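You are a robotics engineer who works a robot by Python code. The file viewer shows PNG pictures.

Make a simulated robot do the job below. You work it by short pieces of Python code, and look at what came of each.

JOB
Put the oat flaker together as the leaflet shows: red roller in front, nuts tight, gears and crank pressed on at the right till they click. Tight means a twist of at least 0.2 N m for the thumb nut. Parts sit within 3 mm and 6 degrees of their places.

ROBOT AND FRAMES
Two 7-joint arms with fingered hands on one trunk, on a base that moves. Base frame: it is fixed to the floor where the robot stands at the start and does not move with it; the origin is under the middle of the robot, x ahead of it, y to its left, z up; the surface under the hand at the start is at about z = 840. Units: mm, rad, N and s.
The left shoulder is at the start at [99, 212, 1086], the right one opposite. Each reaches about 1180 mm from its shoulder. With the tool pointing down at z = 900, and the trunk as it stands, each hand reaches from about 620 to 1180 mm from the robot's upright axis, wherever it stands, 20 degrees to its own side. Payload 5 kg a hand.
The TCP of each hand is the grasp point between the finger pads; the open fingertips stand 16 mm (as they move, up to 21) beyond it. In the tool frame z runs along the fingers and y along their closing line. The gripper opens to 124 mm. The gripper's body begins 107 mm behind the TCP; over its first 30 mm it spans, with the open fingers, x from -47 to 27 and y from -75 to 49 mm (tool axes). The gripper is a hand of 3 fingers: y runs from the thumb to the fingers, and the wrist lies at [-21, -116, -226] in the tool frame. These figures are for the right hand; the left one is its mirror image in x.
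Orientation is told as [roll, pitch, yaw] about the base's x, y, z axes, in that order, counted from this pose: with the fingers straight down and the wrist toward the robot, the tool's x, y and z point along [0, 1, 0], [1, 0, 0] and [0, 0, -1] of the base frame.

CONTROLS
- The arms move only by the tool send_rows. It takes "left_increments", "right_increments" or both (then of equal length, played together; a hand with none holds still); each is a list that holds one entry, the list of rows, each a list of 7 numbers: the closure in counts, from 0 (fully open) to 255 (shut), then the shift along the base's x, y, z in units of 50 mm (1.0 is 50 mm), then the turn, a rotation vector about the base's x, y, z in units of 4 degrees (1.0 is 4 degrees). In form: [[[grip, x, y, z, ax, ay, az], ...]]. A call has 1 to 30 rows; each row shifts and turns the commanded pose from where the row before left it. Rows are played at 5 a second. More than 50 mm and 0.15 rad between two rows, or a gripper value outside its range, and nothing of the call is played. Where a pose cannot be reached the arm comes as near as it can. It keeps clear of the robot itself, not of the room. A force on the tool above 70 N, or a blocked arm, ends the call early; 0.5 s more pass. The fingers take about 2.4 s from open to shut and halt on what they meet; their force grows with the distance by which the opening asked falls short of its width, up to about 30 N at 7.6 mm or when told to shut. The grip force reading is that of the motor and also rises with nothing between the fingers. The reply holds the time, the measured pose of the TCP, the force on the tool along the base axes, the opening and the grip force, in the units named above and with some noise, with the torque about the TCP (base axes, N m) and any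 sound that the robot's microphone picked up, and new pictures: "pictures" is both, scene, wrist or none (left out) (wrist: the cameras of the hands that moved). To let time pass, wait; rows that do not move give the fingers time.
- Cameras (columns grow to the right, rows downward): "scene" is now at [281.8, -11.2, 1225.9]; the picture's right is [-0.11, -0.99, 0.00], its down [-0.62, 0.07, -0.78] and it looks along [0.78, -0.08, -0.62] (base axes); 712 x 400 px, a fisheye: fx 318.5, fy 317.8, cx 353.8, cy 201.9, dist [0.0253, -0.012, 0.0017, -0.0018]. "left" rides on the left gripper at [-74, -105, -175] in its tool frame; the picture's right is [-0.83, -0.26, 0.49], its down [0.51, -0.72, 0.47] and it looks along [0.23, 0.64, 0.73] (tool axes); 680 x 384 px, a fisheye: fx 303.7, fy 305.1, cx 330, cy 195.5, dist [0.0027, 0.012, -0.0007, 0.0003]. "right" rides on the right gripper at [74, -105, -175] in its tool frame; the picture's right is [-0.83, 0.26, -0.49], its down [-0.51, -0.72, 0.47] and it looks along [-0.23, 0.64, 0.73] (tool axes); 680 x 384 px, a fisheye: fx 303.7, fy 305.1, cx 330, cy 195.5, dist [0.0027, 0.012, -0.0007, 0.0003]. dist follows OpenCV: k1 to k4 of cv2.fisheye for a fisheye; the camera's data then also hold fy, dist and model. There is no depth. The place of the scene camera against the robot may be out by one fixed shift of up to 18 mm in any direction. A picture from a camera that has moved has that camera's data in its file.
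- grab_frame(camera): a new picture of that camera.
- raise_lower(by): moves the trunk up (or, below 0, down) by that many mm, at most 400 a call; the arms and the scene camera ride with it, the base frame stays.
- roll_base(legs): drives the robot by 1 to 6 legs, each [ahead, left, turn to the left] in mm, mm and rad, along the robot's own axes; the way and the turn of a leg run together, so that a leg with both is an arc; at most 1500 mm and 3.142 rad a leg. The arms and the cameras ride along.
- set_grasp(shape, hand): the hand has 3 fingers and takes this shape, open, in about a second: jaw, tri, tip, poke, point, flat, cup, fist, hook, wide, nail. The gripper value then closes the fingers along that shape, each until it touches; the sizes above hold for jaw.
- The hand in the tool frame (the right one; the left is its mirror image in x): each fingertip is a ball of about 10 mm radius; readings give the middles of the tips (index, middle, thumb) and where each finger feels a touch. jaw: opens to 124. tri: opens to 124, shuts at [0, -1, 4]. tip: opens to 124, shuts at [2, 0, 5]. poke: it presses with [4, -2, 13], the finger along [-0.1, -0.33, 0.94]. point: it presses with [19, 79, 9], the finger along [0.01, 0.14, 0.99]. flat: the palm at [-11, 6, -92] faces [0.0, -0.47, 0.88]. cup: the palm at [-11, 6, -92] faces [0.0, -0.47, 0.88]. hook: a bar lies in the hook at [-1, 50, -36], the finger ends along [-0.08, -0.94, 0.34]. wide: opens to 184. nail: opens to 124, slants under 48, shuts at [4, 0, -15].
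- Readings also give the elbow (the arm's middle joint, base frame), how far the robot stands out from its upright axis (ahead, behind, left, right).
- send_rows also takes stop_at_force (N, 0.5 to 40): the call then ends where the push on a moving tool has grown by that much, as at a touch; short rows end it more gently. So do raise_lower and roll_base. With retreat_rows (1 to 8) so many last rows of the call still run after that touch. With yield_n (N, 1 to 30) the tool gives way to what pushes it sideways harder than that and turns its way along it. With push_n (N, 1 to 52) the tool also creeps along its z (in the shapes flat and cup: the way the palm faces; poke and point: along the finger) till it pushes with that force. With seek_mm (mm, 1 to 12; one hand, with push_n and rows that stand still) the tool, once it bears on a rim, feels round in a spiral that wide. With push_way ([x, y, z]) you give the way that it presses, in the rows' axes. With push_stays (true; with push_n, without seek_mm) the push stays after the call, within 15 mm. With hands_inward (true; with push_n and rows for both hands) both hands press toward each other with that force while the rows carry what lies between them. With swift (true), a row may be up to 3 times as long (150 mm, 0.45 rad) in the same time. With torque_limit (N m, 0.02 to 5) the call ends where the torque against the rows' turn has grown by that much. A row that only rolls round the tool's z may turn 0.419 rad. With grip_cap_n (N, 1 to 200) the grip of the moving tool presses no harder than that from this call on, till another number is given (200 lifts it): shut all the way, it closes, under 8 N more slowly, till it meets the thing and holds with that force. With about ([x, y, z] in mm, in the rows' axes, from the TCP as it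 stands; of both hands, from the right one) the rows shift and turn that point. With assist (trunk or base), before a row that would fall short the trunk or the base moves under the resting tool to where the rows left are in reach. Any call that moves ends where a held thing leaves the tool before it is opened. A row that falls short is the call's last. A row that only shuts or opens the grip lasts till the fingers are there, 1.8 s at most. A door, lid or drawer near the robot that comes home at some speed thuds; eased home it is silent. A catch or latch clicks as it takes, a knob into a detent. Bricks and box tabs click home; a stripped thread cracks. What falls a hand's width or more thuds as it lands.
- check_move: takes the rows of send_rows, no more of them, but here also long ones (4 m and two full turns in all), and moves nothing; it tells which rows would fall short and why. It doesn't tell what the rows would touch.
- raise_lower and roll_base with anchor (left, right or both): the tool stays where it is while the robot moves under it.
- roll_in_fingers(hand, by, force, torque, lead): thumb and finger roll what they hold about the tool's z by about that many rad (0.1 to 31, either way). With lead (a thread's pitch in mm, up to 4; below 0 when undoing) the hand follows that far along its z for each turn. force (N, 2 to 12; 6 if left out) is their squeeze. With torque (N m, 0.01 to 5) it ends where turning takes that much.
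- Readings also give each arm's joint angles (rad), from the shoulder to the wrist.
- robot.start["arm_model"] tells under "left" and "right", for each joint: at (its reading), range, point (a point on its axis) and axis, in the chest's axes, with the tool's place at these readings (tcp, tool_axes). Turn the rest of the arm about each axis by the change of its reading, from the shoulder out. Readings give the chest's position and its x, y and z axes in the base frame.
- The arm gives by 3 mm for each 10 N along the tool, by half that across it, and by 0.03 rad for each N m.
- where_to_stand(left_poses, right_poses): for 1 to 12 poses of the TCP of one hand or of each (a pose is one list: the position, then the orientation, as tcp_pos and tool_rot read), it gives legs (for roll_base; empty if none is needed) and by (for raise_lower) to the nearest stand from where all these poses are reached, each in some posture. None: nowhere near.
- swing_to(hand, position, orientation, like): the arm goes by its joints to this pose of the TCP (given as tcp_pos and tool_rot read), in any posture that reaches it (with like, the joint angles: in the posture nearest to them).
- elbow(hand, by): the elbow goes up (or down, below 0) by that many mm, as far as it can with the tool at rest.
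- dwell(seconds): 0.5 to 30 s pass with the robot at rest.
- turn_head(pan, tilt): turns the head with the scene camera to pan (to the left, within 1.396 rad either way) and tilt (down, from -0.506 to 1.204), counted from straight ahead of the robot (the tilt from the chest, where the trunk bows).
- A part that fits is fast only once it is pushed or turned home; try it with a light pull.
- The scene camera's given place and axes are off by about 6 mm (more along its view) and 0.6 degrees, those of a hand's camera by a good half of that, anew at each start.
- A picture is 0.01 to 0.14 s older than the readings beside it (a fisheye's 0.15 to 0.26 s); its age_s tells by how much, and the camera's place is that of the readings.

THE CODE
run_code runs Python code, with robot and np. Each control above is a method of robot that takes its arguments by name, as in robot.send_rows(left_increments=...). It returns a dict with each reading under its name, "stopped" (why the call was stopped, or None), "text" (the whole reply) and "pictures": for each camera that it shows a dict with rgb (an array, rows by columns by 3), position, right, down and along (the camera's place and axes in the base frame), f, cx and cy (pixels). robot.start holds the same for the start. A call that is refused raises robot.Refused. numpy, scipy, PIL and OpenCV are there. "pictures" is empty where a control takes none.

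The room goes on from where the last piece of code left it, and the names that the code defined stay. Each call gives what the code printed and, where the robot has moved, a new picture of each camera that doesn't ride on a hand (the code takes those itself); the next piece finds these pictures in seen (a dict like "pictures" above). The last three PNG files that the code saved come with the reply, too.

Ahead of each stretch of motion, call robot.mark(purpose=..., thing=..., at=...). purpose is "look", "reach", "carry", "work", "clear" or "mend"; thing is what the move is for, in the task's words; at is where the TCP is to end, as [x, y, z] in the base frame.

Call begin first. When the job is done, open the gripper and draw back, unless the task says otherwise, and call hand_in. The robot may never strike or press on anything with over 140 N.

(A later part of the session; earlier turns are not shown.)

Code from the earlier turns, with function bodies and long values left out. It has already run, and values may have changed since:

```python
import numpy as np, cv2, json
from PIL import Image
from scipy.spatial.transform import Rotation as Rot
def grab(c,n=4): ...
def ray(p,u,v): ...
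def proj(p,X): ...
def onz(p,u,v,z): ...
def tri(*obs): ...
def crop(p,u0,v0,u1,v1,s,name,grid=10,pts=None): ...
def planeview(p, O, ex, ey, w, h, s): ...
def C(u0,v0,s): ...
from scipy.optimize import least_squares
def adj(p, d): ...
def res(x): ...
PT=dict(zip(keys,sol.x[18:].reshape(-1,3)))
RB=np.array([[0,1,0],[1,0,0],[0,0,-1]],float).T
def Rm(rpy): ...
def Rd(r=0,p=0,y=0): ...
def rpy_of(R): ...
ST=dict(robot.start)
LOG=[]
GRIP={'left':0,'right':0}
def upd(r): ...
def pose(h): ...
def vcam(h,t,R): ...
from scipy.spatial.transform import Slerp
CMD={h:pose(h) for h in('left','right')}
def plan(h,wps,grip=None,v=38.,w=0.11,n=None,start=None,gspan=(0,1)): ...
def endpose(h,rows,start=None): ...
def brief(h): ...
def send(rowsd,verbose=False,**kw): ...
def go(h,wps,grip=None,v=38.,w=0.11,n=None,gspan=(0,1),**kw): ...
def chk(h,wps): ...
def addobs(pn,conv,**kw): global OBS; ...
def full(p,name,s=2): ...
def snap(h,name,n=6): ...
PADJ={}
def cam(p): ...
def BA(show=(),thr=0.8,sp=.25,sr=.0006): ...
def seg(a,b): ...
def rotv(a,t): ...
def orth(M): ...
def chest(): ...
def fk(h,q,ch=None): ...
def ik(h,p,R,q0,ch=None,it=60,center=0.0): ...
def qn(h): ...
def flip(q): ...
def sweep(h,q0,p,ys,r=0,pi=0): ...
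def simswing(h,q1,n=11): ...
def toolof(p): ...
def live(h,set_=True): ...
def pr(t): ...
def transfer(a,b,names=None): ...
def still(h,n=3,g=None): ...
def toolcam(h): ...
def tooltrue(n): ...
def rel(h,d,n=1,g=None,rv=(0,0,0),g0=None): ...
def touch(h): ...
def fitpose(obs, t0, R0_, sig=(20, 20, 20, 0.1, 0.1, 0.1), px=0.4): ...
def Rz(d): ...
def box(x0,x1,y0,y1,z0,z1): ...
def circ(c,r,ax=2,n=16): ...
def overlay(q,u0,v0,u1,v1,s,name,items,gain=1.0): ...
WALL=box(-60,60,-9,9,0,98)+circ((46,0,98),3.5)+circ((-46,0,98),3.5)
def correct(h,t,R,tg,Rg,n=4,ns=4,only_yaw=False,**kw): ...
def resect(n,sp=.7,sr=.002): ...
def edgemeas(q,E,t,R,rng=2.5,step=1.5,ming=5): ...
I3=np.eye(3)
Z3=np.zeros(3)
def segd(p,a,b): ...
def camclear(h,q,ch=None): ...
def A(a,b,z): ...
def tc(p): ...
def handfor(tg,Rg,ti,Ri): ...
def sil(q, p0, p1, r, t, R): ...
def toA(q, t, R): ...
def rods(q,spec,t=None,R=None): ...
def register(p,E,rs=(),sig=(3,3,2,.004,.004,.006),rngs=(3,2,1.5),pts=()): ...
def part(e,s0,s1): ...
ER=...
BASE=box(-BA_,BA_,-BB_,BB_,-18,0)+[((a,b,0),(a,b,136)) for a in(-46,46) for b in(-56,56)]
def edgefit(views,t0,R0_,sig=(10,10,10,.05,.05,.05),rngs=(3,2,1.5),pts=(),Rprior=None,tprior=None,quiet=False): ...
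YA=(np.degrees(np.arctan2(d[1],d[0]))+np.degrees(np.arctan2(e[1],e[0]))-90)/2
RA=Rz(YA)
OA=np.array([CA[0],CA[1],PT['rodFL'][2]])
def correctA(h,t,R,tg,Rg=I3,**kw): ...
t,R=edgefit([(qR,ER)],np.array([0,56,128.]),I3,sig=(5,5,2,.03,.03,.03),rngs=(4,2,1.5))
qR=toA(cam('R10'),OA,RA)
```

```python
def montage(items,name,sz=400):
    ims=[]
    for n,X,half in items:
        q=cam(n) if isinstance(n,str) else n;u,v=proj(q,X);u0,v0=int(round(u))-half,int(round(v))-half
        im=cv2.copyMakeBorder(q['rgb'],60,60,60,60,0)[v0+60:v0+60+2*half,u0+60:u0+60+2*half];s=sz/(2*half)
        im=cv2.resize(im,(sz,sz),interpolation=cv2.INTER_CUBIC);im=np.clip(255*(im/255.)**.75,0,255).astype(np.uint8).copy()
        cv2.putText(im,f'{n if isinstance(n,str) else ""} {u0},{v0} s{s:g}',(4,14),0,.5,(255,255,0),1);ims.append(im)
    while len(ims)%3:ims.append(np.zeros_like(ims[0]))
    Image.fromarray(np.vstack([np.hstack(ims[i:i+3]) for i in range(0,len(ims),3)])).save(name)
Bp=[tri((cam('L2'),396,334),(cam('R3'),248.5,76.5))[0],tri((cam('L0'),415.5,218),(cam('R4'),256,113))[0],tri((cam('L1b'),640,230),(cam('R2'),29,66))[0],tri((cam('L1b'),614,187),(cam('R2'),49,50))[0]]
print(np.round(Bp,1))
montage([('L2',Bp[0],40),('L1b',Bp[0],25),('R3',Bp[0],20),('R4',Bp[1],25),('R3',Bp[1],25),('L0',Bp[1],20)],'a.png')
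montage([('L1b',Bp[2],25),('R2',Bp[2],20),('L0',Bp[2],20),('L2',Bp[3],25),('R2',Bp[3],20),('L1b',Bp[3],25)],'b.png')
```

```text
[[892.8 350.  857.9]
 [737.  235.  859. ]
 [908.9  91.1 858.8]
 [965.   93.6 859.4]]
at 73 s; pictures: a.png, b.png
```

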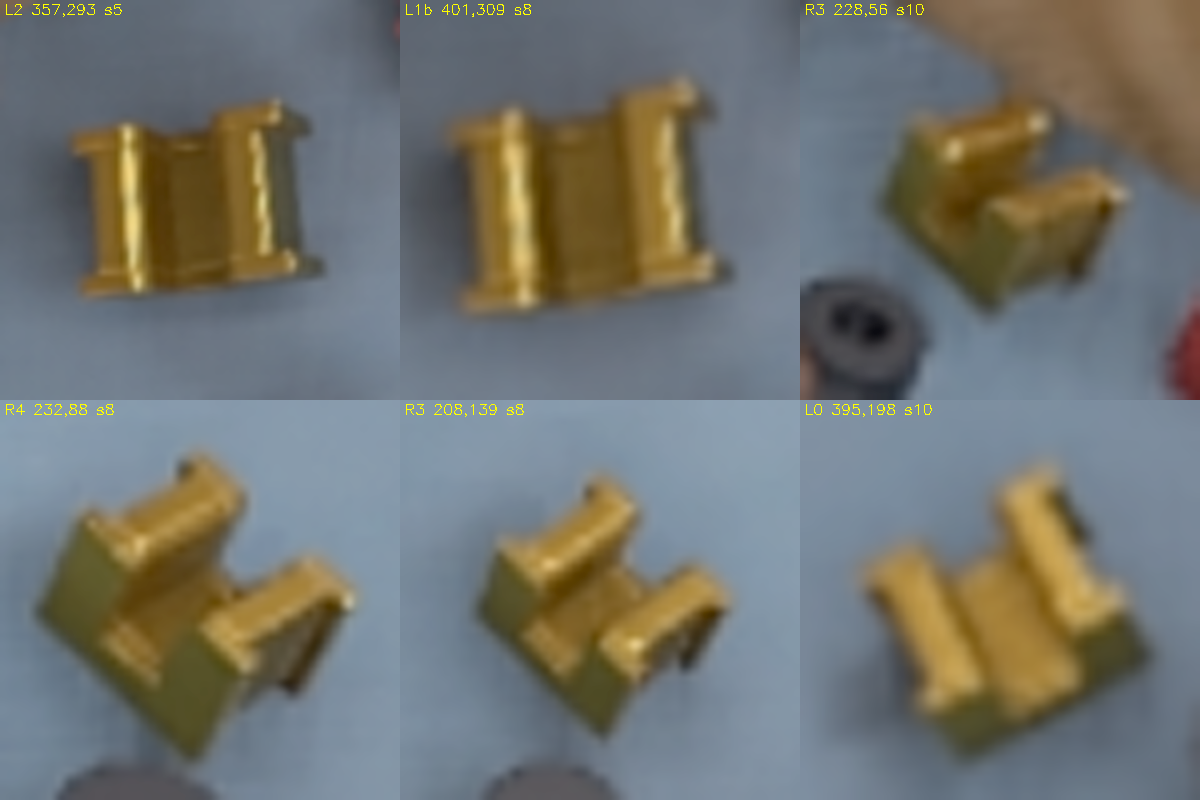

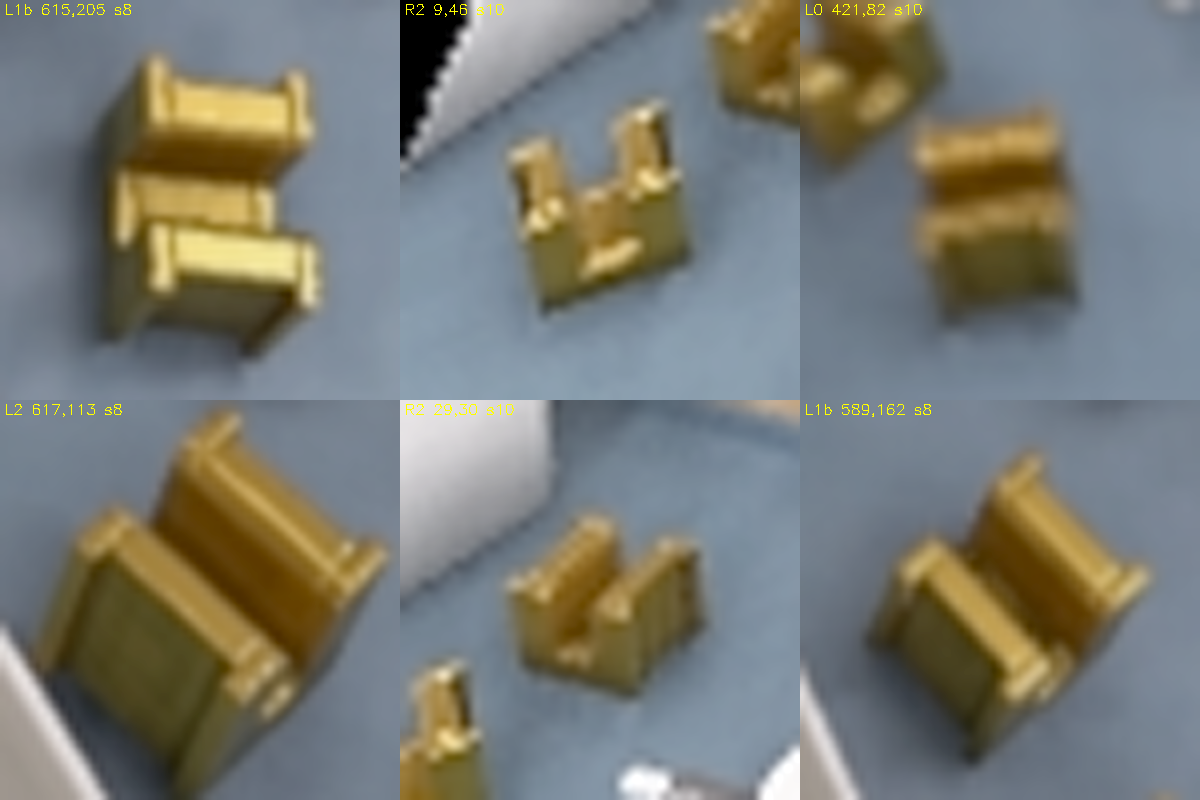

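```python
def Mc(u0,v0,s,col,row):return lambda x,y:(u0+(x-400*col)/s-.5,v0+(y-400*row)/s-.5)
# corner picks: (bearing, picture, top(1)/bottom(0), pixel); the nearest model corner is matched
pk=[]
def ap(i,n,c,top=(),bot=()):
    for p in top:pk.append((i,n,1,c(*p)))
    for p in bot:pk.append((i,n,0,c(*p)))
ap(0,'L2',Mc(357,293,5,0,0),[(73,134),(83,296),(279,99),(297,272)],[(324,277)])
ap(0,'L1b',Mc(401,309,8,1,0),[(449,122),(463,313),(690,76),(719,277)])
ap(0,'R3',Mc(228,56,10,2,0),[(912,125),(1128,195),(1022,235)],[(880,205),(992,318)])
ap(1,'R4',Mc(232,88,8,0,1),[(86,512),(246,675),(203,452),(357,598)],[(36,609),(195,762)])
ap(1,'R3',Mc(208,139,8,1,1),[(499,541),(635,680),(603,474),(732,606)],[(476,610),(605,739)])
ap(1,'L0',Mc(395,198,10,2,1),[(862,570),(1053,463),(926,720),(1126,600)],[(962,760),(1152,660)])
ap(2,'L1b',Mc(615,205,8,0,0),[(145,57),(305,71),(151,292),(321,305)],[(101,338),(257,357)])
ap(2,'R2',Mc(9,46,10,1,0),[(507,152),(660,98),(524,234),(681,178)],[(543,316),(692,260)])
ap(2,'L0',Mc(421,82,10,2,0),[(916,122),(1054,110)],[(942,321),(1080,304)])
ap(3,'L2',Mc(617,113,8,0,1),[(226,408),(388,553),(77,546),(243,708)],[(182,797)])
ap(3,'R2',Mc(29,30,10,1,1),[(504,586),(698,545)],[(521,662),(637,696),(705,625)])
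ap(3,'L1b',Mc(589,162,8,2,1),[(1033,452),(1153,577),(899,572),(1016,703)],[(866,641),(973,762)])
def cor(x,i,top):
    W,Lh,H,z0=x[:4];c=x[4+3*i:7+3*i]
    return np.array([np.r_[c[:2],z0]+Rz(c[2])@np.array([a*W,b*Lh,H*top]) for a in(-1,1) for b in(-1,1)])
def fb(x):
    r=[]
    for i,n,top,uv in pk:
        d=proj(CB[n],cor(x,i,top))-uv;r+=list(d[np.argmin((d**2).sum(1))])
    return np.array(r)
CB={n:cam(n) for n in{p[1] for p in pk}}
x=np.r_[16,12,22,848.5,np.concatenate([[b[0],b[1],0] for b in Bp])]
for i in range(4):
    cs_=[]
    for y in range(-90,90,5):
        x[6+3*i]=y;r=fb(x).reshape(-1,2);cs_.append((sum((r[j]**2).sum() for j,p in enumerate(pk) if p[0]==i),y))
    x[6+3*i]=min(cs_)[1]
s=least_squares(fb,x,loss='soft_l1',f_scale=.5);xb=s.x;print(xb[:4].round(2),xb[4:].reshape(4,3).round(1),np.abs(s.fun).mean(),np.abs(s.fun).max())
def bear(i):return np.r_[xb[4+3*i:6+3*i],xb[3]],Rz(xb[6+3*i])
q=toA(cam('L2'),*bear(0));c=Mc(357,293,5,0,0)
for p in[(143,125),(215,115),(93,200),(265,190),(80,152)]:print(p,onz(q,*c(*p),xb[2]).round(1))
q=toA(cam('R4'),*bear(1));c=Mc(232,88,8,0,1)
def ony(q,u,v,y,ax=1):d=ray(q,u,v);return q['position']+d*(y-q['position'][ax])/d[ax]
sg=np.sign(q['position'][1])
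for p in[(103,643),(152,685),(133,562),(203,630)]:print(p,ony(q,*c(*p),sg*xb[1]).round(1))
qR=toA(cam('R8'),OA,RA)
for p in[(529,770),(601,816),(673,716),(676,594),(743,631),(760,612),(694,576),(754,508),(816,541),(867,478)]:print(p,onz(qR,*C(0,0,4)(*p),99).round(1))
```

```text
[ 16.02  12.55  19.17 849.59] [[892.4 350.4  84.4]
 [736.3 235.2 -91.9]
 [908.2  91.5 -30.3]
 [964.7  93.  -77.4]] 0.28085661797573813 1.8635169370475069
(143, 125) [  4.8 -12.3  19.2]
(215, 115) [ -6.4 -12.1  19.2]
(93, 200) [13.5 -1.9 19.2]
(265, 190) [-12.8   0.2  19.2]
(80, 152) [15.1 -9.5 19.2]
(103, 643) [ -4.4 -12.6   4.4]
(152, 685) [  5.1 -12.6   5.2]
(133, 562) [ -5.4 -12.6  19.8]
(203, 630) [  8.3 -12.6  19.6]
(529, 770) [-58.9 -46.8  99. ]
(601, 816) [-59.5 -64.6  99. ]
(673, 716) [-31.  -64.3  99. ]
(676, 594) [ -2.5 -46.8  99. ]
(743, 631) [ -2.3 -64.8  99. ]
(760, 612) [  4.9 -65.1  99. ]
(694, 576) [  4.6 -47.2  99. ]
(754, 508) [ 32.5 -46.8  99. ]
(816, 541) [ 32.8 -64.6  99. ]
(867, 478) [ 61.5 -63.8  99. ]
at 73 s; pictures: none, as the robot has not moved
```

```python
def trackik(h,wps,q0=None,start=None,show=True):
    q=qn(h) if q0 is None else q0;p,R=start or CMD[h]
    for p1,R1_ in wps:
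        p1=np.array(p1,float);sl=Slerp([0,1],Rot.from_matrix([R,R1_]));worst=0
        for s in np.linspace(0,1,9)[1:]:
            q,e,a,el=ik(h,p+(p1-p)*s,sl(s).as_matrix(),q,center=.15,it=25);worst=max(worst,e)
        p,R=p1,R1_
        if show:print(p.round(),np.degrees(rpy_of(R)).round(),q.round(2),'err',round(worst,1),'cam',round(camclear(h,q)),'el',el.round())
    return q
live('left')
trackik('left',[([908,91,930],Rd(0,0,-120.3)),([908,91,866],Rd(0,0,-120.3))])
trackik('left',[([850,0,1000],Rd(0,0,0)),([908,91,866],Rd(0,0,59.7))])
chk('left',[([718,-330,1040],None),([908,91,930],Rd(0,0,-120.3)),([908,91,866],None)]);
print('rollers')
def Ry(d):return Rot.from_euler('y',d,degrees=True).as_matrix()
for lean in(0,20,35):
    print('lean',lean)
    Rp=Rz(YA)@Ry(-lean)@Rz(-180)@RB
    trackik('left',[([940,-35,875],Rd(0,0,11.3)),([850,-150,1030],Rd(0,0,-80)),(A(-18,0,100),Rp)],q0=np.array([1.962,0.757,-0.826,1.377,0.874,-1.552,0.56]),start=(np.array([940,378,1010.]),Rd(0,0,10)))
    trackik('right',[([940,-35,875],Rd(0,0,11.3)),([850,-150,1030],Rd(0,0,100)),(A(-18,0,100),Rp)])
```

```text
[908.  91. 930.] [   0.    0. -120.] [ 2.2   0.29 -1.34  0.69  2.05 -1.77 -1.59] err 0.0 cam 39 el [ 567.  314. 1096.]
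[908.  91. 866.] [   0.    0. -120.] [ 2.14  0.3  -1.36  0.71  2.04 -1.71 -1.63] err 0.0 cam 45 el [ 565.  320. 1064.]
[ 850.    0. 1000.] [0. 0. 0.] [ 2.3   0.49 -1.41  1.65  1.08 -1.5   1.13] err 0.0 cam 108 el [ 534.  406. 1134.]
[908.  91. 866.] [ 0.  0. 60.] [ 2.37  0.35 -1.84  1.35  1.2  -1.69  2.02] err 0.0 cam 108 el [ 555.  342. 1157.]
every row is in reach
left fingertips at the last pose, as now bent (base frame): [[891.0, 86.0, 861.0], [914.0, 72.0, 862.0], [915.0, 109.0, 863.0]]
rollers
lean 0
[940. -35. 875.] [ 0.  0. 11.] [ 2.15  0.31 -1.46  1.34  0.9  -1.43  1.25] err 0.0 cam 108 el [ 565.  322. 1068.]
[ 850. -150. 1030.] [  0.   0. -80.] [ 2.19  0.2  -1.15  1.16  1.67 -1.37 -0.45] err 0.0 cam 92 el [ 574.  275. 1098.]
[ 711. -385.  966.] [   0.    0. -172.] [ 2.32 -0.4  -1.39  0.39  2.1  -1.87 -1.87] err 68.6 cam 58 el [ 521.   -8. 1144.]
[940. -35. 875.] [ 0.  0. 11.] [ 2.04  0.48 -1.28  1.42  0.97 -1.27  0.74] err 0.0 cam 108 el [ 535. -400. 1025.]
[ 850. -150. 1030.] [  0.   0. 100.] [ 2.22  0.58 -1.19  1.15  2.01 -1.65 -1.07] err 0.0 cam 41 el [ 517. -445. 1106.]
[ 711. -385.  966.] [   0.    0. -172.] [ 2.73  0.77 -2.2   1.42  2.21 -2.01 -2.76] err 0.0 cam 104 el [ 421. -526. 1252.]
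lean 20
[940. -35. 875.] [ 0.  0. 11.] [ 2.15  0.31 -1.46  1.34  0.9  -1.43  1.25] err 0.0 cam 108 el [ 565.  322. 1068.]
[ 850. -150. 1030.] [  0.   0. -80.] [ 2.19  0.2  -1.15  1.16  1.67 -1.37 -0.45] err 0.0 cam 92 el [ 574.  275. 1098.]
[ 711. -385.  966.] [   0.   20. -172.] [ 2.38 -0.4  -1.51  0.64  1.97 -1.75 -1.82] err 32.7 cam 58 el [ 518.   -8. 1164.]
[940. -35. 875.] [ 0.  0. 11.] [ 2.04  0.48 -1.28  1.42  0.97 -1.27  0.74] err 0.0 cam 108 el [ 535. -400. 1025.]
[ 850. -150. 1030.] [  0.   0. 100.] [ 2.22  0.58 -1.19  1.15  2.01 -1.65 -1.07] err 0.0 cam 41 el [ 517. -445. 1106.]
[ 711. -385.  966.] [   0.   20. -172.] [ 2.54  1.01 -1.75  1.67  1.91 -1.91 -2.6 ] err 0.0 cam 102 el [ 369. -598. 1174.]
lean 35
[940. -35. 875.] [ 0.  0. 11.] [ 2.15  0.31 -1.46  1.34  0.9  -1.43  1.25] err 0.0 cam 108 el [ 565.  322. 1068.]
[ 850. -150. 1030.] [  0.   0. -80.] [ 2.19  0.2  -1.15  1.16  1.67 -1.37 -0.45] err 0.0 cam 92 el [ 574.  275. 1098.]
[ 711. -385.  966.] [   0.   35. -172.] [ 2.42 -0.38 -1.56  0.89  1.8  -1.65 -1.71] err 0.0 cam 57 el [ 519.    0. 1179.]
[940. -35. 875.] [ 0.  0. 11.] [ 2.04  0.48 -1.28  1.42  0.97 -1.27  0.74] err 0.0 cam 108 el [ 535. -400. 1025.]
[ 850. -150. 1030.] [  0.   0. 100.] [ 2.22  0.58 -1.19  1.15  2.01 -1.65 -1.07] err 0.0 cam 41 el [ 517. -445. 1106.]
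[ 711. -385.  966.] [   0.   35. -172.] [ 2.42  1.14 -1.57  1.85  1.74 -1.77 -2.56] err 0.0 cam 102 el [ 326. -631. 1137.]
at 73 s; pictures: scene
```

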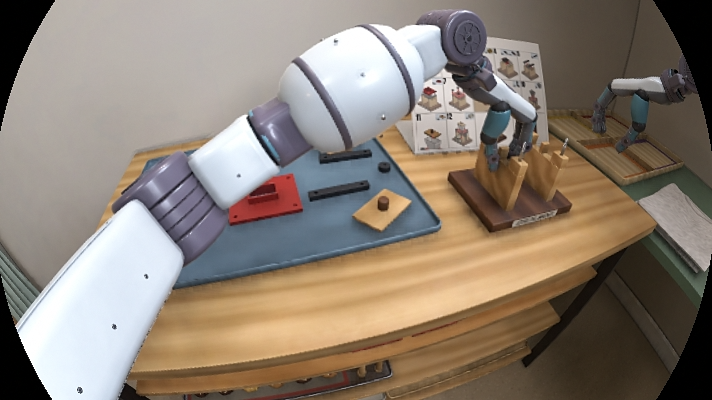

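```python
robot.mark(purpose='clear',thing='side wall',at=[718,-328,1035])
live('left');p0=CMD['left'][0]
rl=still('left',1,165);GRIP['left']=165
b=bear(1)[0];yb=-1.9
rl+=plan('left',[(p0+[0,0,98],None),([722,-200,1060],Rd(0,0,-65)),([734,120,1010],Rd(0,0,-15)),([b[0],b[1],960],Rd(0,0,yb))],v=38,w=.11)
r=send({'left':rl[:6]});robot.mark(purpose='reach',thing='bearing',at=[b[0],b[1],866]) if False else None
r=send({'left':rl[6:]})
robot.mark(purpose='reach',thing='bearing',at=[float(b[0]),float(b[1]),866])
r=upd(robot.set_grasp(shape='tip',hand='left'));GRIP['left']=0;brief('left');touch('left')
L9=snap('left','L9');full(L9,'a.png');R11=snap('right','R11');crop(R11,0,60,250,310,4,'b.png')
```

```text
DEV left [ 0.6  5.4 -0.6] 0.009
  >> ["left joints allow a turn about the tool's z of: [1.571, -2.793]"]
left: t=76.3 pos=[719.7, -292.3, 1047.5] rpy=[-0.6, -2.1, -76.4] F=[-0.3, 0.0, -0.1] T=[0.03, 0.01, 0.02] open=43.4 gf=0.1
  >> ["left joints allow a turn about the tool's z of: [3.665, -2.443]"]
left: t=80.3 pos=[735.8, 237.1, 959.0] rpy=[-0.1, 0.2, -2.0] F=[0.6, 0.3, -0.3] T=[0.01, -0.02, 0.01] open=43.4 gf=0.1
left: t=81.2 pos=[735.8, 237.3, 959.2] rpy=[-0.1, 0.1, -2.0] F=[0.1, 1.1, -0.2] T=[0.0, 0.01, 0.01] open=119.1 gf=0.2
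left {'left_fingertips': [[-0.6, 67.1, 4.5], [12.9, -4.0, -53.6], [0.1, -72.4, 1.6]], 'left_touch': [[-9.9, 9.0, 4.6], [15.7, 7.4, 3.2], [-0.2, -10.8, 4.2]]}
at 81 s; pictures: scene, a.png, b.png
```

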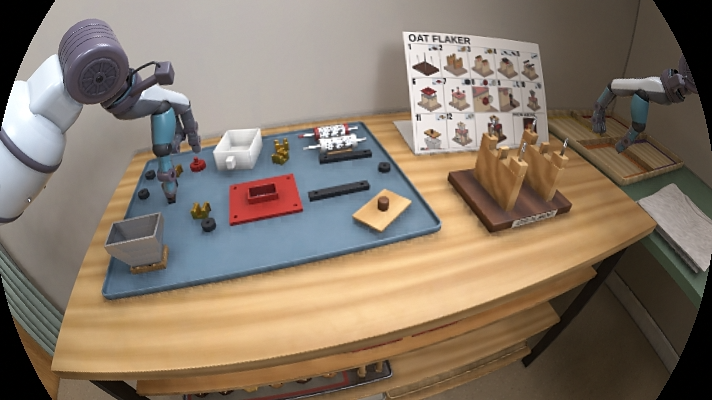

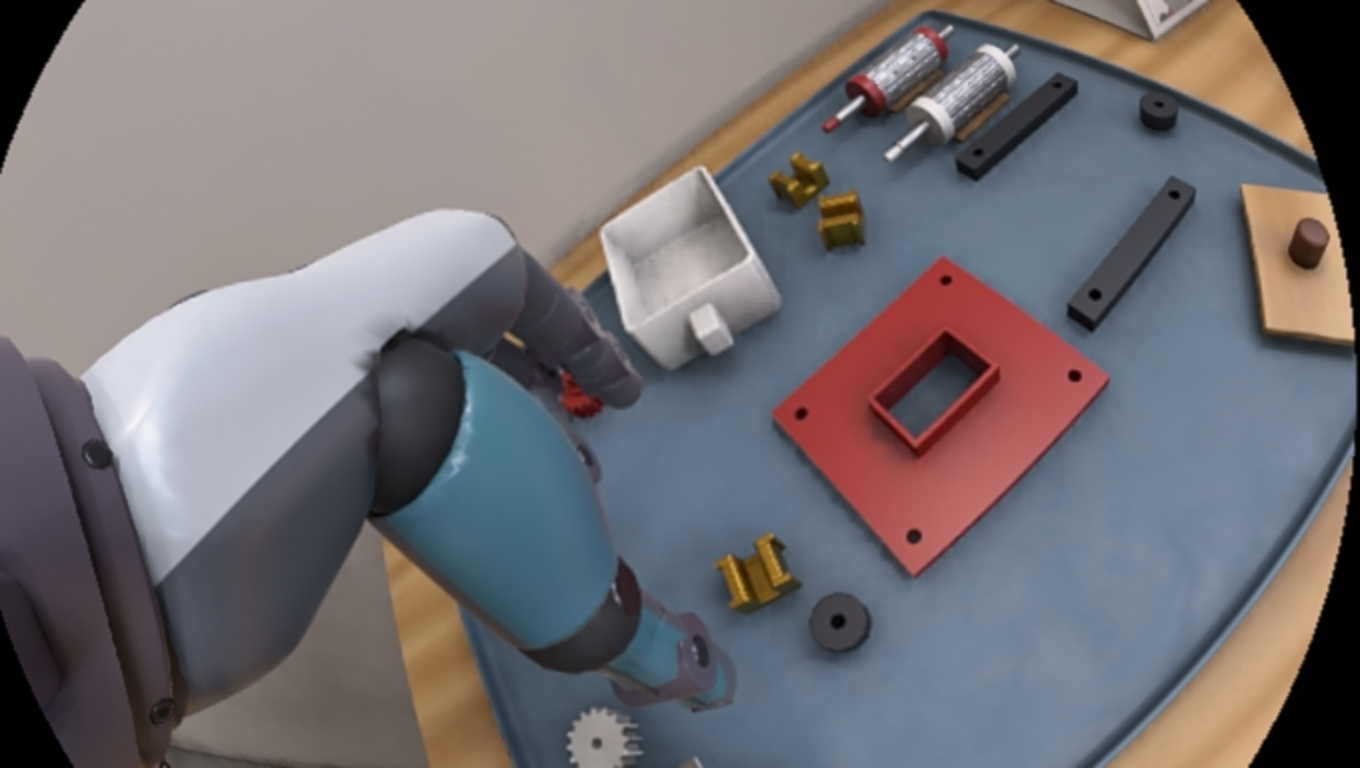

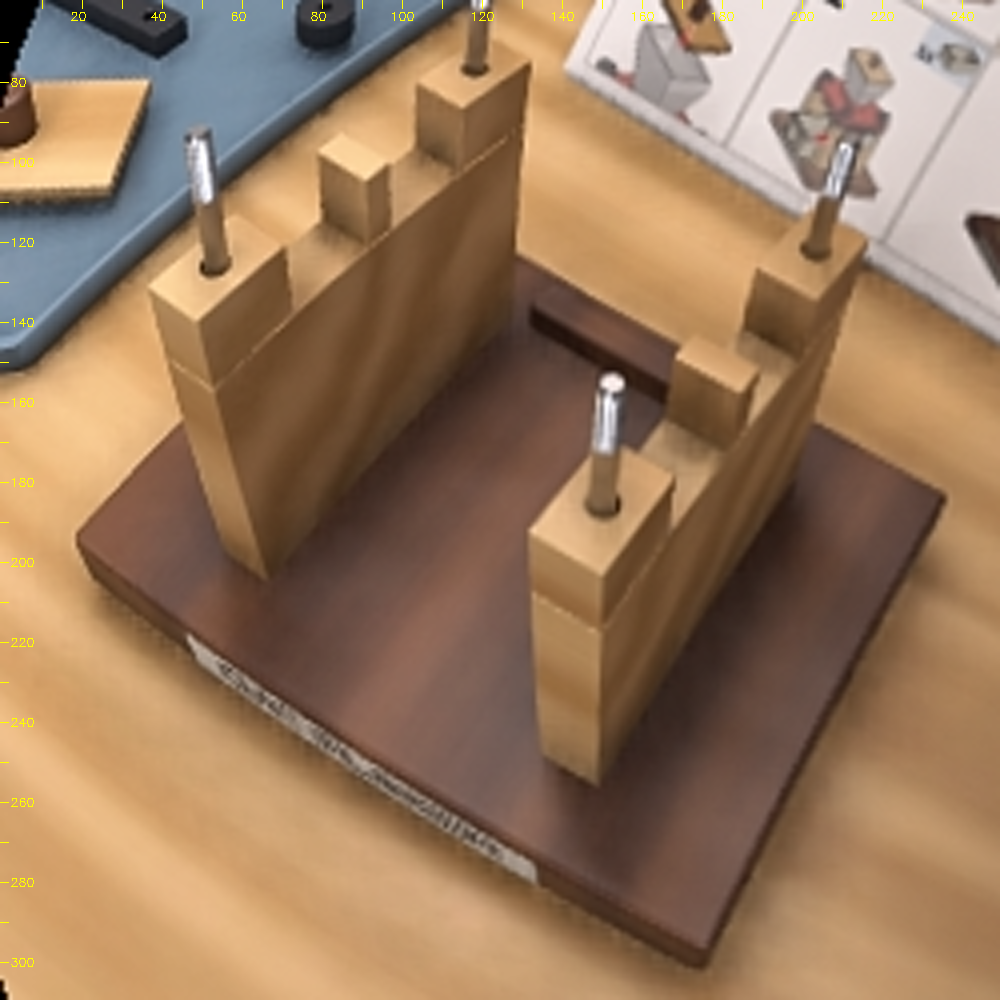

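```python
def upd(r):
    for h in('left','right'):ST.pop(h+'_touch',None);ST.pop(h+'_mean force',None)
    for k,v in r.items():
        if k!='pictures': ST[k]=v
    LOG.append({k:v for k,v in r.items() if k!='pictures'}); return r
def poly(P):return list(zip(P,P[1:]+P[:1]))
HB=19.5
BEAR=[]
for s in(-1,1):
    BEAR+=poly([(s*a,b,HB) for a,b in[(5,-12.5),(16,-12.5),(16,-9.6),(13.2,-9.6),(13.2,9.6),(16,9.6),(16,12.5),(5,12.5)]])
    BEAR+=poly([(a,s*12.5,z) for a,z in[(-16,HB),(-16,0),(16,0),(16,HB),(5,HB),(5,5),(-5,5),(-5,HB)]])
def ov(q,X,half,name,items,s=None,gain=1.3):
    u,v=proj(q,X);u0=int(np.clip(round(u)-half,0,q['rgb'].shape[1]-2*half));v0=int(np.clip(round(v)-half,0,q['rgb'].shape[0]-2*half));s=s or max(1,600//(2*half))
    overlay(q,u0,v0,u0+2*half,v0+2*half,s,'_1.png',[],gain);overlay(q,u0,v0,u0+2*half,v0+2*half,s,'_2.png',items,gain)
    im=np.hstack([np.array(Image.open('_1.png')),np.array(Image.open('_2.png'))]);import os;os.remove('_1.png');os.remove('_2.png')
    Image.fromarray(im).save(name);print(name,'u0,v0,s',u0,v0,s);return C(u0,v0,s)
ov(cam('L9'),bear(1)[0]+[0,0,10],30,'a.png',[(BEAR,*bear(1),(0,255,0))])
live('left');b=bear(1)[0]
r=send({'left':plan('left',[([b[0],b[1],872],Rd(0,0,yb))],grip=160,n=9,gspan=(0,.8))+still('left',4,160)});pr(live('left'));touch('left')
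L10=snap('left','L10');ov(cam('L10'),bear(1)[0]+[0,0,10],60,'b.png',[(BEAR,*bear(1),(0,255,0))])
```

```text
a.png u0,v0,s 349 258 10
DEV left [-1.1 -2.9  1. ] 0.004
  >> ["left joints allow a turn about the tool's z of: [3.84, -2.094]"]
left: t=84.0 pos=[735.2, 232.3, 873.0] rpy=[-0.1, 0.2, -2.0] F=[0.4, -0.2, 0.2] T=[0.0, -0.01, -0.03] open=44.3 gf=0.0
[736.2 235.1 873. ] [ 0.03  0.1  -1.97]
left {'left_fingertips': [[-1.1, 33.8, 4.8], [13.9, -4.5, -55.8], [0.1, -34.0, 3.9]]}
b.png u0,v0,s 274 203 5
at 84 s; pictures: scene, a.png, b.png
```

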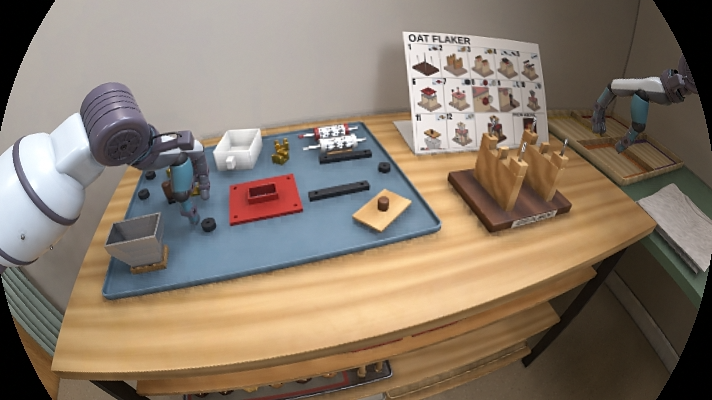

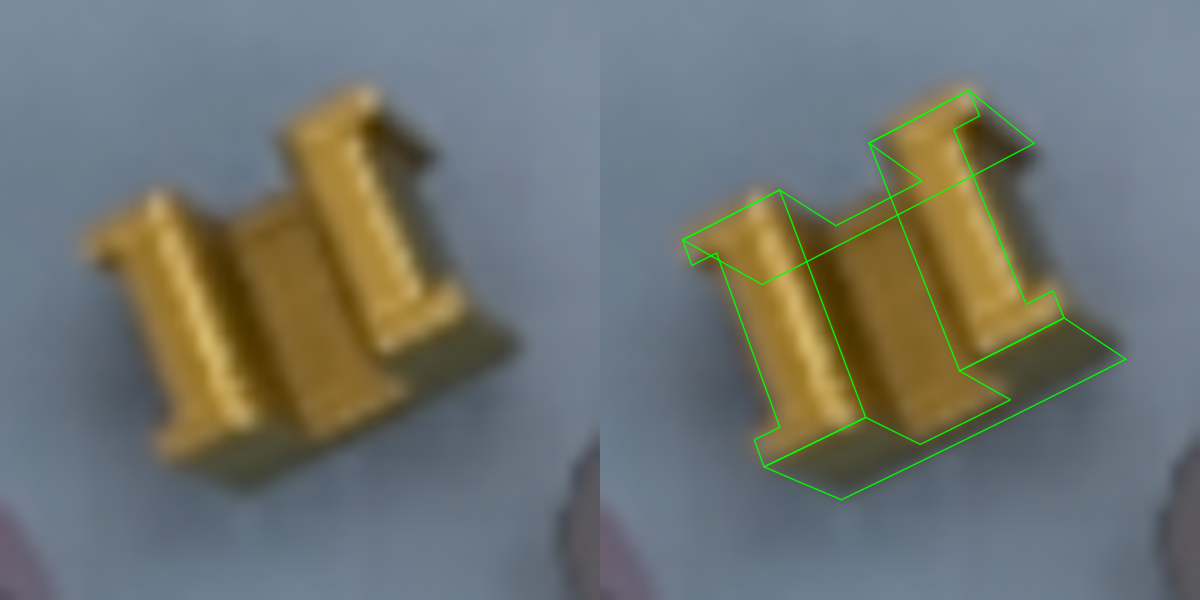

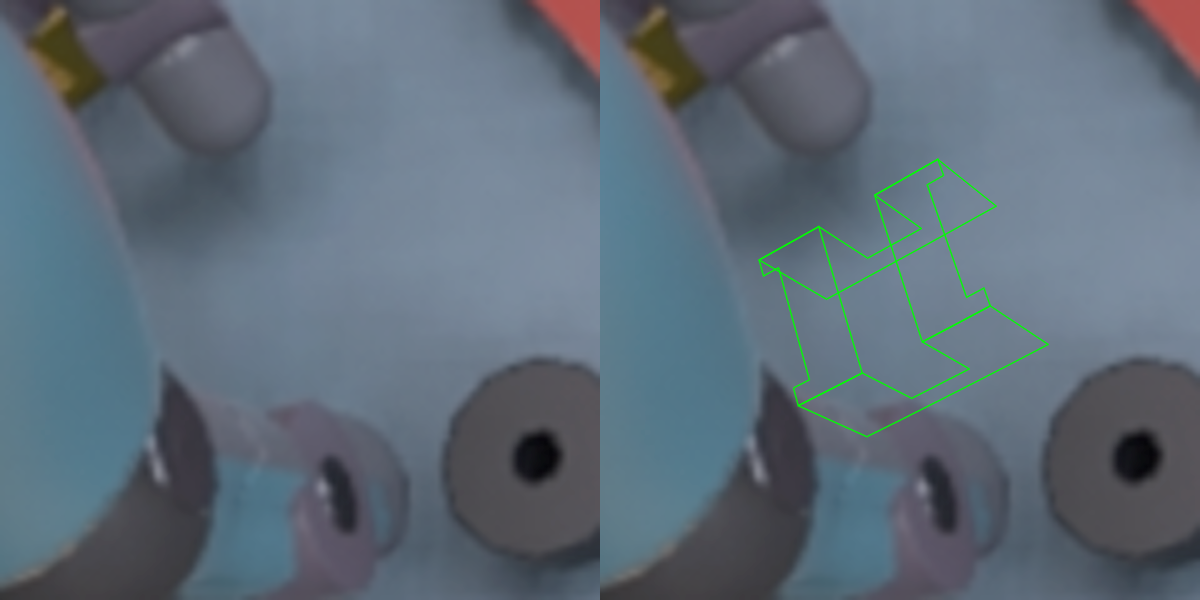

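```python
full(L10,'a.png');S6=snap('scene','S6');crop(S6,120,130,300,260,7,'b.png');print(LOG[-1]['text'])
```

```text
t: 84.0
left_tcp_pos: [735.2, 232.3, 873.0]
left_tool_rot: [-0.001, 0.003, -0.035]
left_force: [0.4, -0.2, 0.2]
left_mean force: [-0.25, -0.09, 0.09]
left_wrist_torque: [0.0, -0.01, -0.03]
left_opening: 44.3
left_finger_force: 0.0
left_shape: tip
left_fingertips: [[-1.1, 33.8, 4.8], [13.9, -4.5, -55.8], [0.1, -34.0, 3.9]]
left_joint angles: [1.78, 1.012, -1.038, 2.087, 0.939, -1.443, 0.934]
left_elbow: [362.2, 600.0, 989.8]
right_tcp_pos: [705.7, -590.6, 1002.6]
right_tool_rot: [0.033, -0.099, 0.103]
right_force: [0.4, -0.7, -0.2]
right_mean force: [0.18, -0.18, 0.24]
right_wrist_torque: [0.02, 0.03, 0.01]
right_opening: 47.5
right_finger_force: 0.2
right_shape: jaw
right_fingertips: [[7.2, 32.8, 4.8], [-16.6, 32.6, 4.8], [0.1, -33.7, 3.4]]
right_joint angles: [1.925, 1.536, -1.021, 1.749, 1.557, -1.098, 0.126]
right_elbow: [149.7, -688.8, 1093.9]
left joints allow a turn about the tool's z of: [3.84, -2.094]
trunk travel left (down, up): [-277.0, 287.0]
robot x, y, heading: [2.4, 0.5, -0.003]
stands out: [799.0, 297.0, 692.0, 759.0]
chest position: [82.0, -0.1, 1098.9]
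chest axes: [[0.8085, 0.0, -0.5885], [0.0, 1.0, 0.0], [0.5885, 0.0, 0.8085]]
head pan, tilt: [-0.106, 0.672]
at 84 s; pictures: a.png, b.png
```

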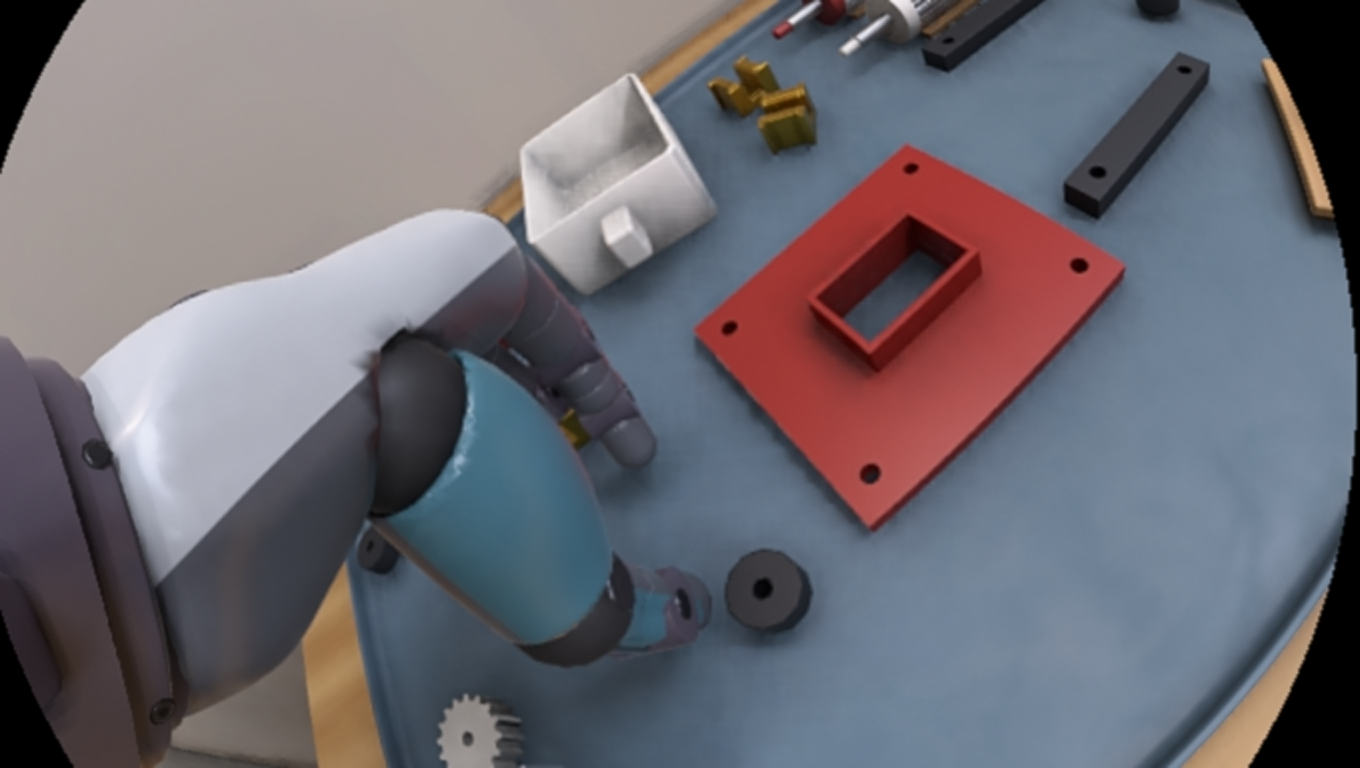

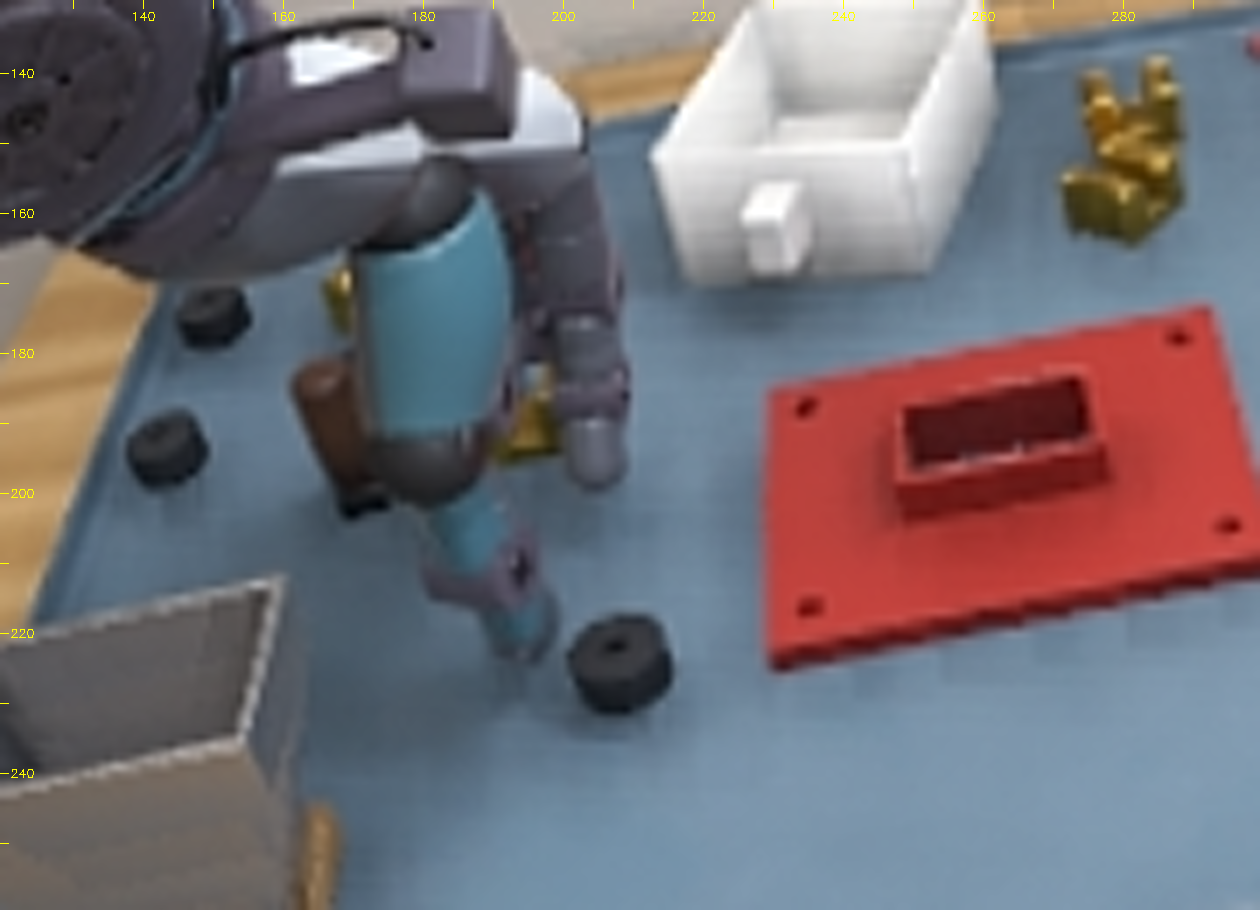

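```python
print(onz(cam('S6'),195,195.5,849),onz(cam('L10'),289,224,849))
pb=onz(cam('S6'),195,195.5,849)+[12,3,0]
robot.mark(purpose='mend',thing='bearing that has shifted on the tray',at=[float(pb[0]),float(pb[1]),866])
live('left');p0=CMD['left'][0]
r=send({'left':plan('left',[(p0+[5,2,40],None),([pb[0]-10,pb[1]-3,945],None)],v=25)+still('left',4)})
L11=snap('left','L11');S7=snap('scene','S7');full(L11,'a.png');pr(live('left'))
```

```text
[798.19693808 269.00288455 849.        ] [801.14629411 267.6605277  849.        ]
  >> ["left joints allow a turn about the tool's z of: [3.491, -2.443]"]
left: t=86.3 pos=[799.7, 268.2, 945.1] rpy=[-0.1, 0.2, -2.0] F=[-0.7, -0.7, -0.1] T=[0.01, 0.02, 0.02] open=44.3 gf=0.0
[799.4 271.  943.7] [ 0.03  0.14 -1.96]
at 86 s; pictures: scene, a.png
```

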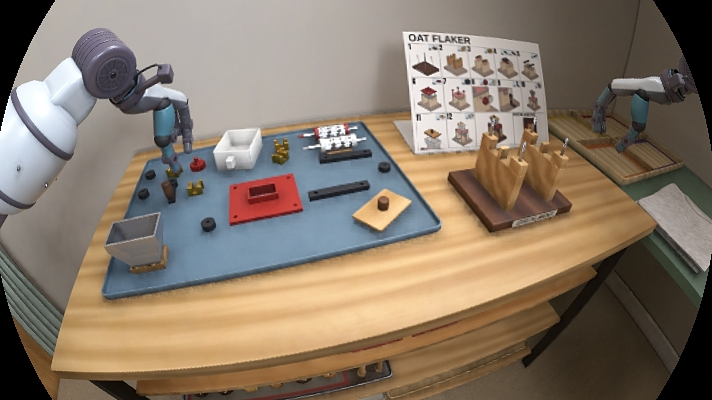

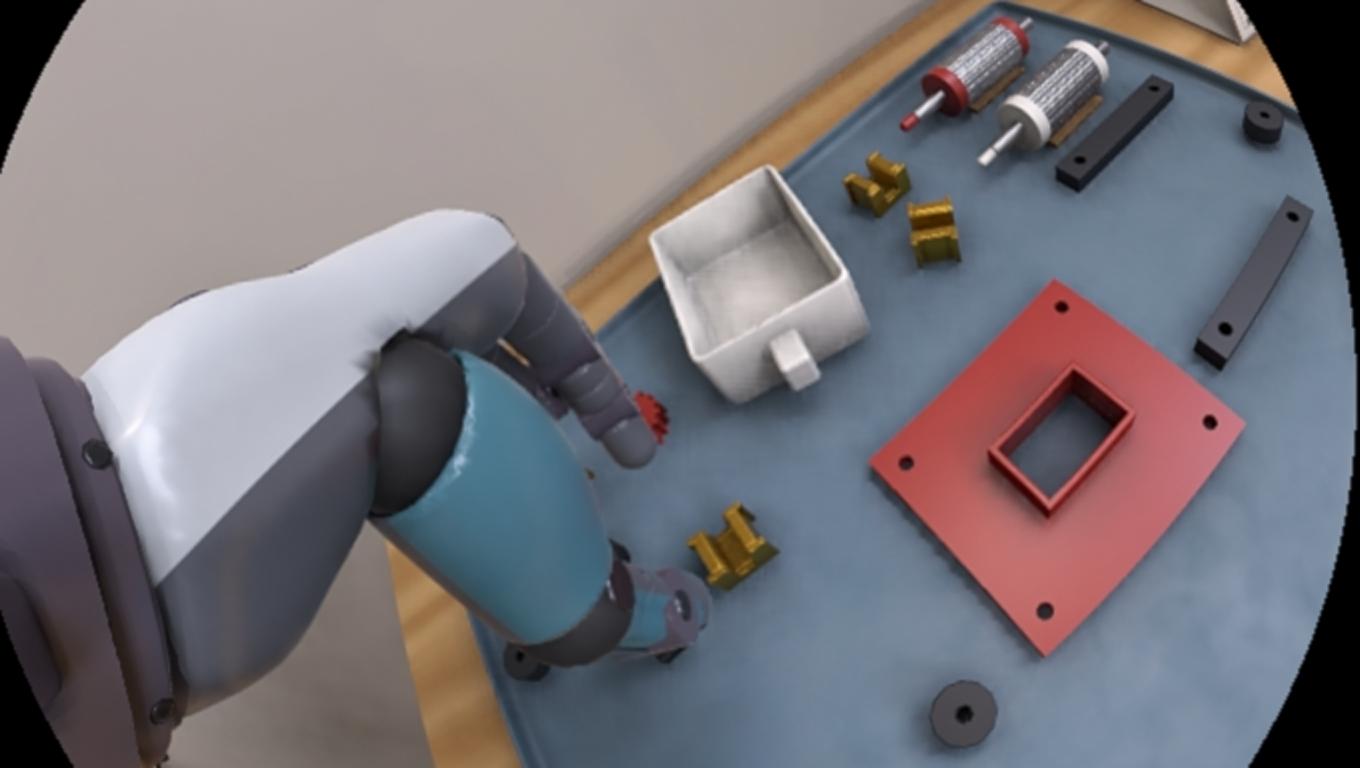

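```python
from scipy.optimize import minimize
def bx(x0,x1,y0,y1,z0,z1):return np.array([[x,y,z] for x in(x0,x1) for y in(y0,y1) for z in(z0,z1)],float)
BB=[bx(-13.2,13.2,-12.5,12.5,0,5)]
for s in(-1,1):
    BB+=[bx(s*5.6,s*13.2,-12.4,12.4,0,HB)]+[bx(s*5.6,s*15.8,t*9.6,t*12.4,0,HB) for t in(-1,1)]
def rsil(q,parts,t,R,u0,v0,w,h,ss=4):
    im=np.zeros((h*ss,w*ss),np.uint8)
    for P in parts:
        uv=(proj(q,t+P@R.T)-[u0,v0]+.5)*ss-.5
        cv2.fillConvexPoly(im,cv2.convexHull((uv*16).round().astype(np.int32)),255,cv2.LINE_8,4)
    return cv2.GaussianBlur(cv2.resize(im,(w,h),interpolation=cv2.INTER_AREA).astype(np.float32)/255,(0,0),.7)
def brass(rgb):
    f=rgb.astype(np.float32)+8;return np.clip((np.log(f[...,1]/f[...,2])+.12)/.45,0,1)
def silfit(qs,parts,t0,y0,mk,half=32,valid=None,zc=10):
    data=[]
    for q in qs:
        u,v=proj(q,np.array(t0)+[0,0,zc]);H,W=q['rgb'].shape[:2];u0=int(np.clip(u-half,0,W-2*half));v0=int(np.clip(v-half,0,H-2*half))
        m=mk(q['rgb'][v0:v0+2*half,u0:u0+2*half]);data.append((q,u0,v0,m))
    def f(x):
        return sum(((rsil(q,parts,np.r_[x[:2],t0[2]],Rz(x[2]),u0,v0,2*half,2*half)-m)**2).sum() for q,u0,v0,m in data)
    x=np.r_[t0[:2],y0]
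    for st in(3,1):
        s=minimize(f,x,method='Nelder-Mead',options=dict(initial_simplex=np.vstack([x,x+np.diag([st,st,3*st])]),xatol=.03,fatol=.05));x=s.x
    print('silfit',x.round(1),round(s.fun,1));return np.r_[x[:2],t0[2]],x[2]
ZT=849.3
t,y=silfit([cam('L9')],BB,np.r_[bear(1)[0][:2],ZT],-92,brass)
t,y=silfit([cam('L11')],BB,np.r_[onz(cam('L11'),366,274,ZT+10)[:2],ZT],-85,brass)
ov(cam('L11'),t+[0,0,10],30,'a.png',[(BEAR,t,Rz(y),(0,255,0))]);Bcur=(t,y)
print(PT['crknob'],PT['crhub'])
```

```text
silfit [737.5 235.8 -91.6] 9.5
silfit [812.8 271.5 -81. ] 9.5
a.png u0,v0,s 335 243 10
[789.73338403 321.37070576 892.58983812] [844.27815313 339.36213976 860.97590577]
at 86 s; pictures: a.png
```

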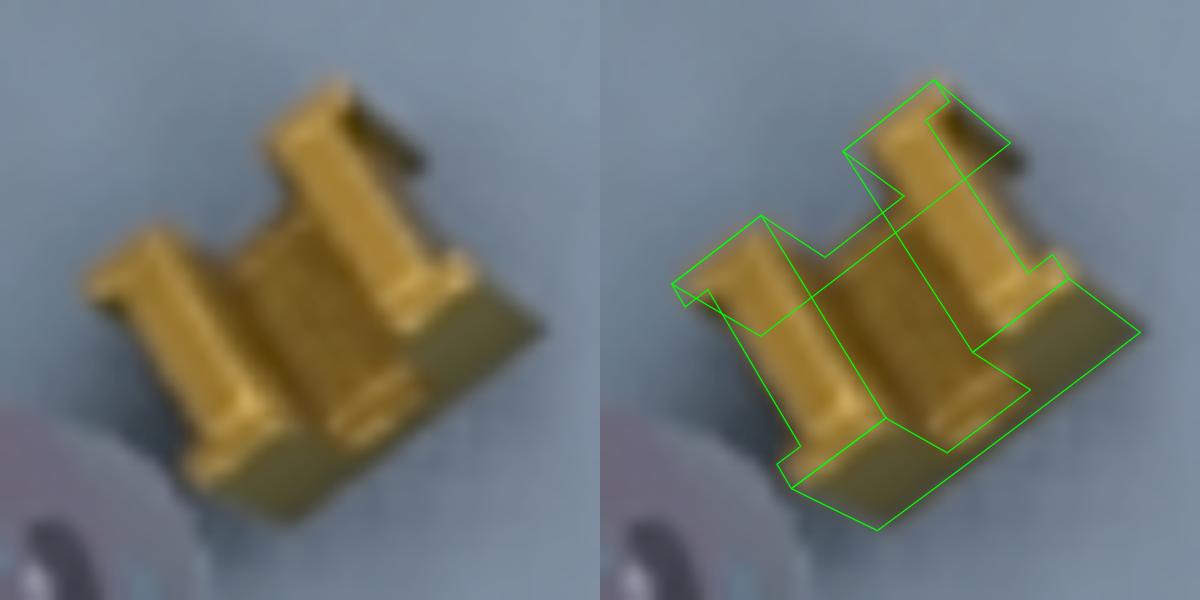

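```python
t,y=Bcur
robot.mark(purpose='reach',thing='bearing',at=[float(t[0]),float(t[1]),867])
live('left');Rg=Rd(0,0,y+90);pg=np.r_[t[:2],867]-Rg@np.array([-.7,0,0])
r=send({'left':plan('left',[(pg+[0,0,35],Rg),(pg,Rg)],v=14,w=.08,grip=170)+still('left',3,170)});pr(live('left'));touch('left')
L12=snap('left','L12');t2,y2=silfit([cam('L12')],BB,t,y,brass,half=42)
tt,Rt=toolof(L12);print('in tool',(Rt.T@(t2-tt)).round(1))
ov(cam('L12'),t+[0,0,10],50,'a.png',[(BEAR,t2,Rz(y2),(0,255,0))])
```

```text
DEV left [ 0.4 -2.6  0.4] 0.006
  >> ["left joints allow a turn about the tool's z of: [3.665, -2.094]"]
left: t=88.6 pos=[813.1, 269.6, 867.4] rpy=[0.1, -0.1, 8.7] F=[0.3, -0.1, -0.2] T=[0.01, 0.0, 0.02] open=41.2 gf=0.1
[812.7 268.5 867.2] [ 0.14 -0.22  8.66]
left {'left_fingertips': [[-1.6, 30.9, 5.2], [13.9, -4.5, -55.8], [0.5, -32.3, 4.1]]}
silfit [813.7 268.8 -83.1] 82.1
in tool [ 0.1  1.  17.9]
a.png u0,v0,s 276 212 6
at 89 s; pictures: scene, a.png
```

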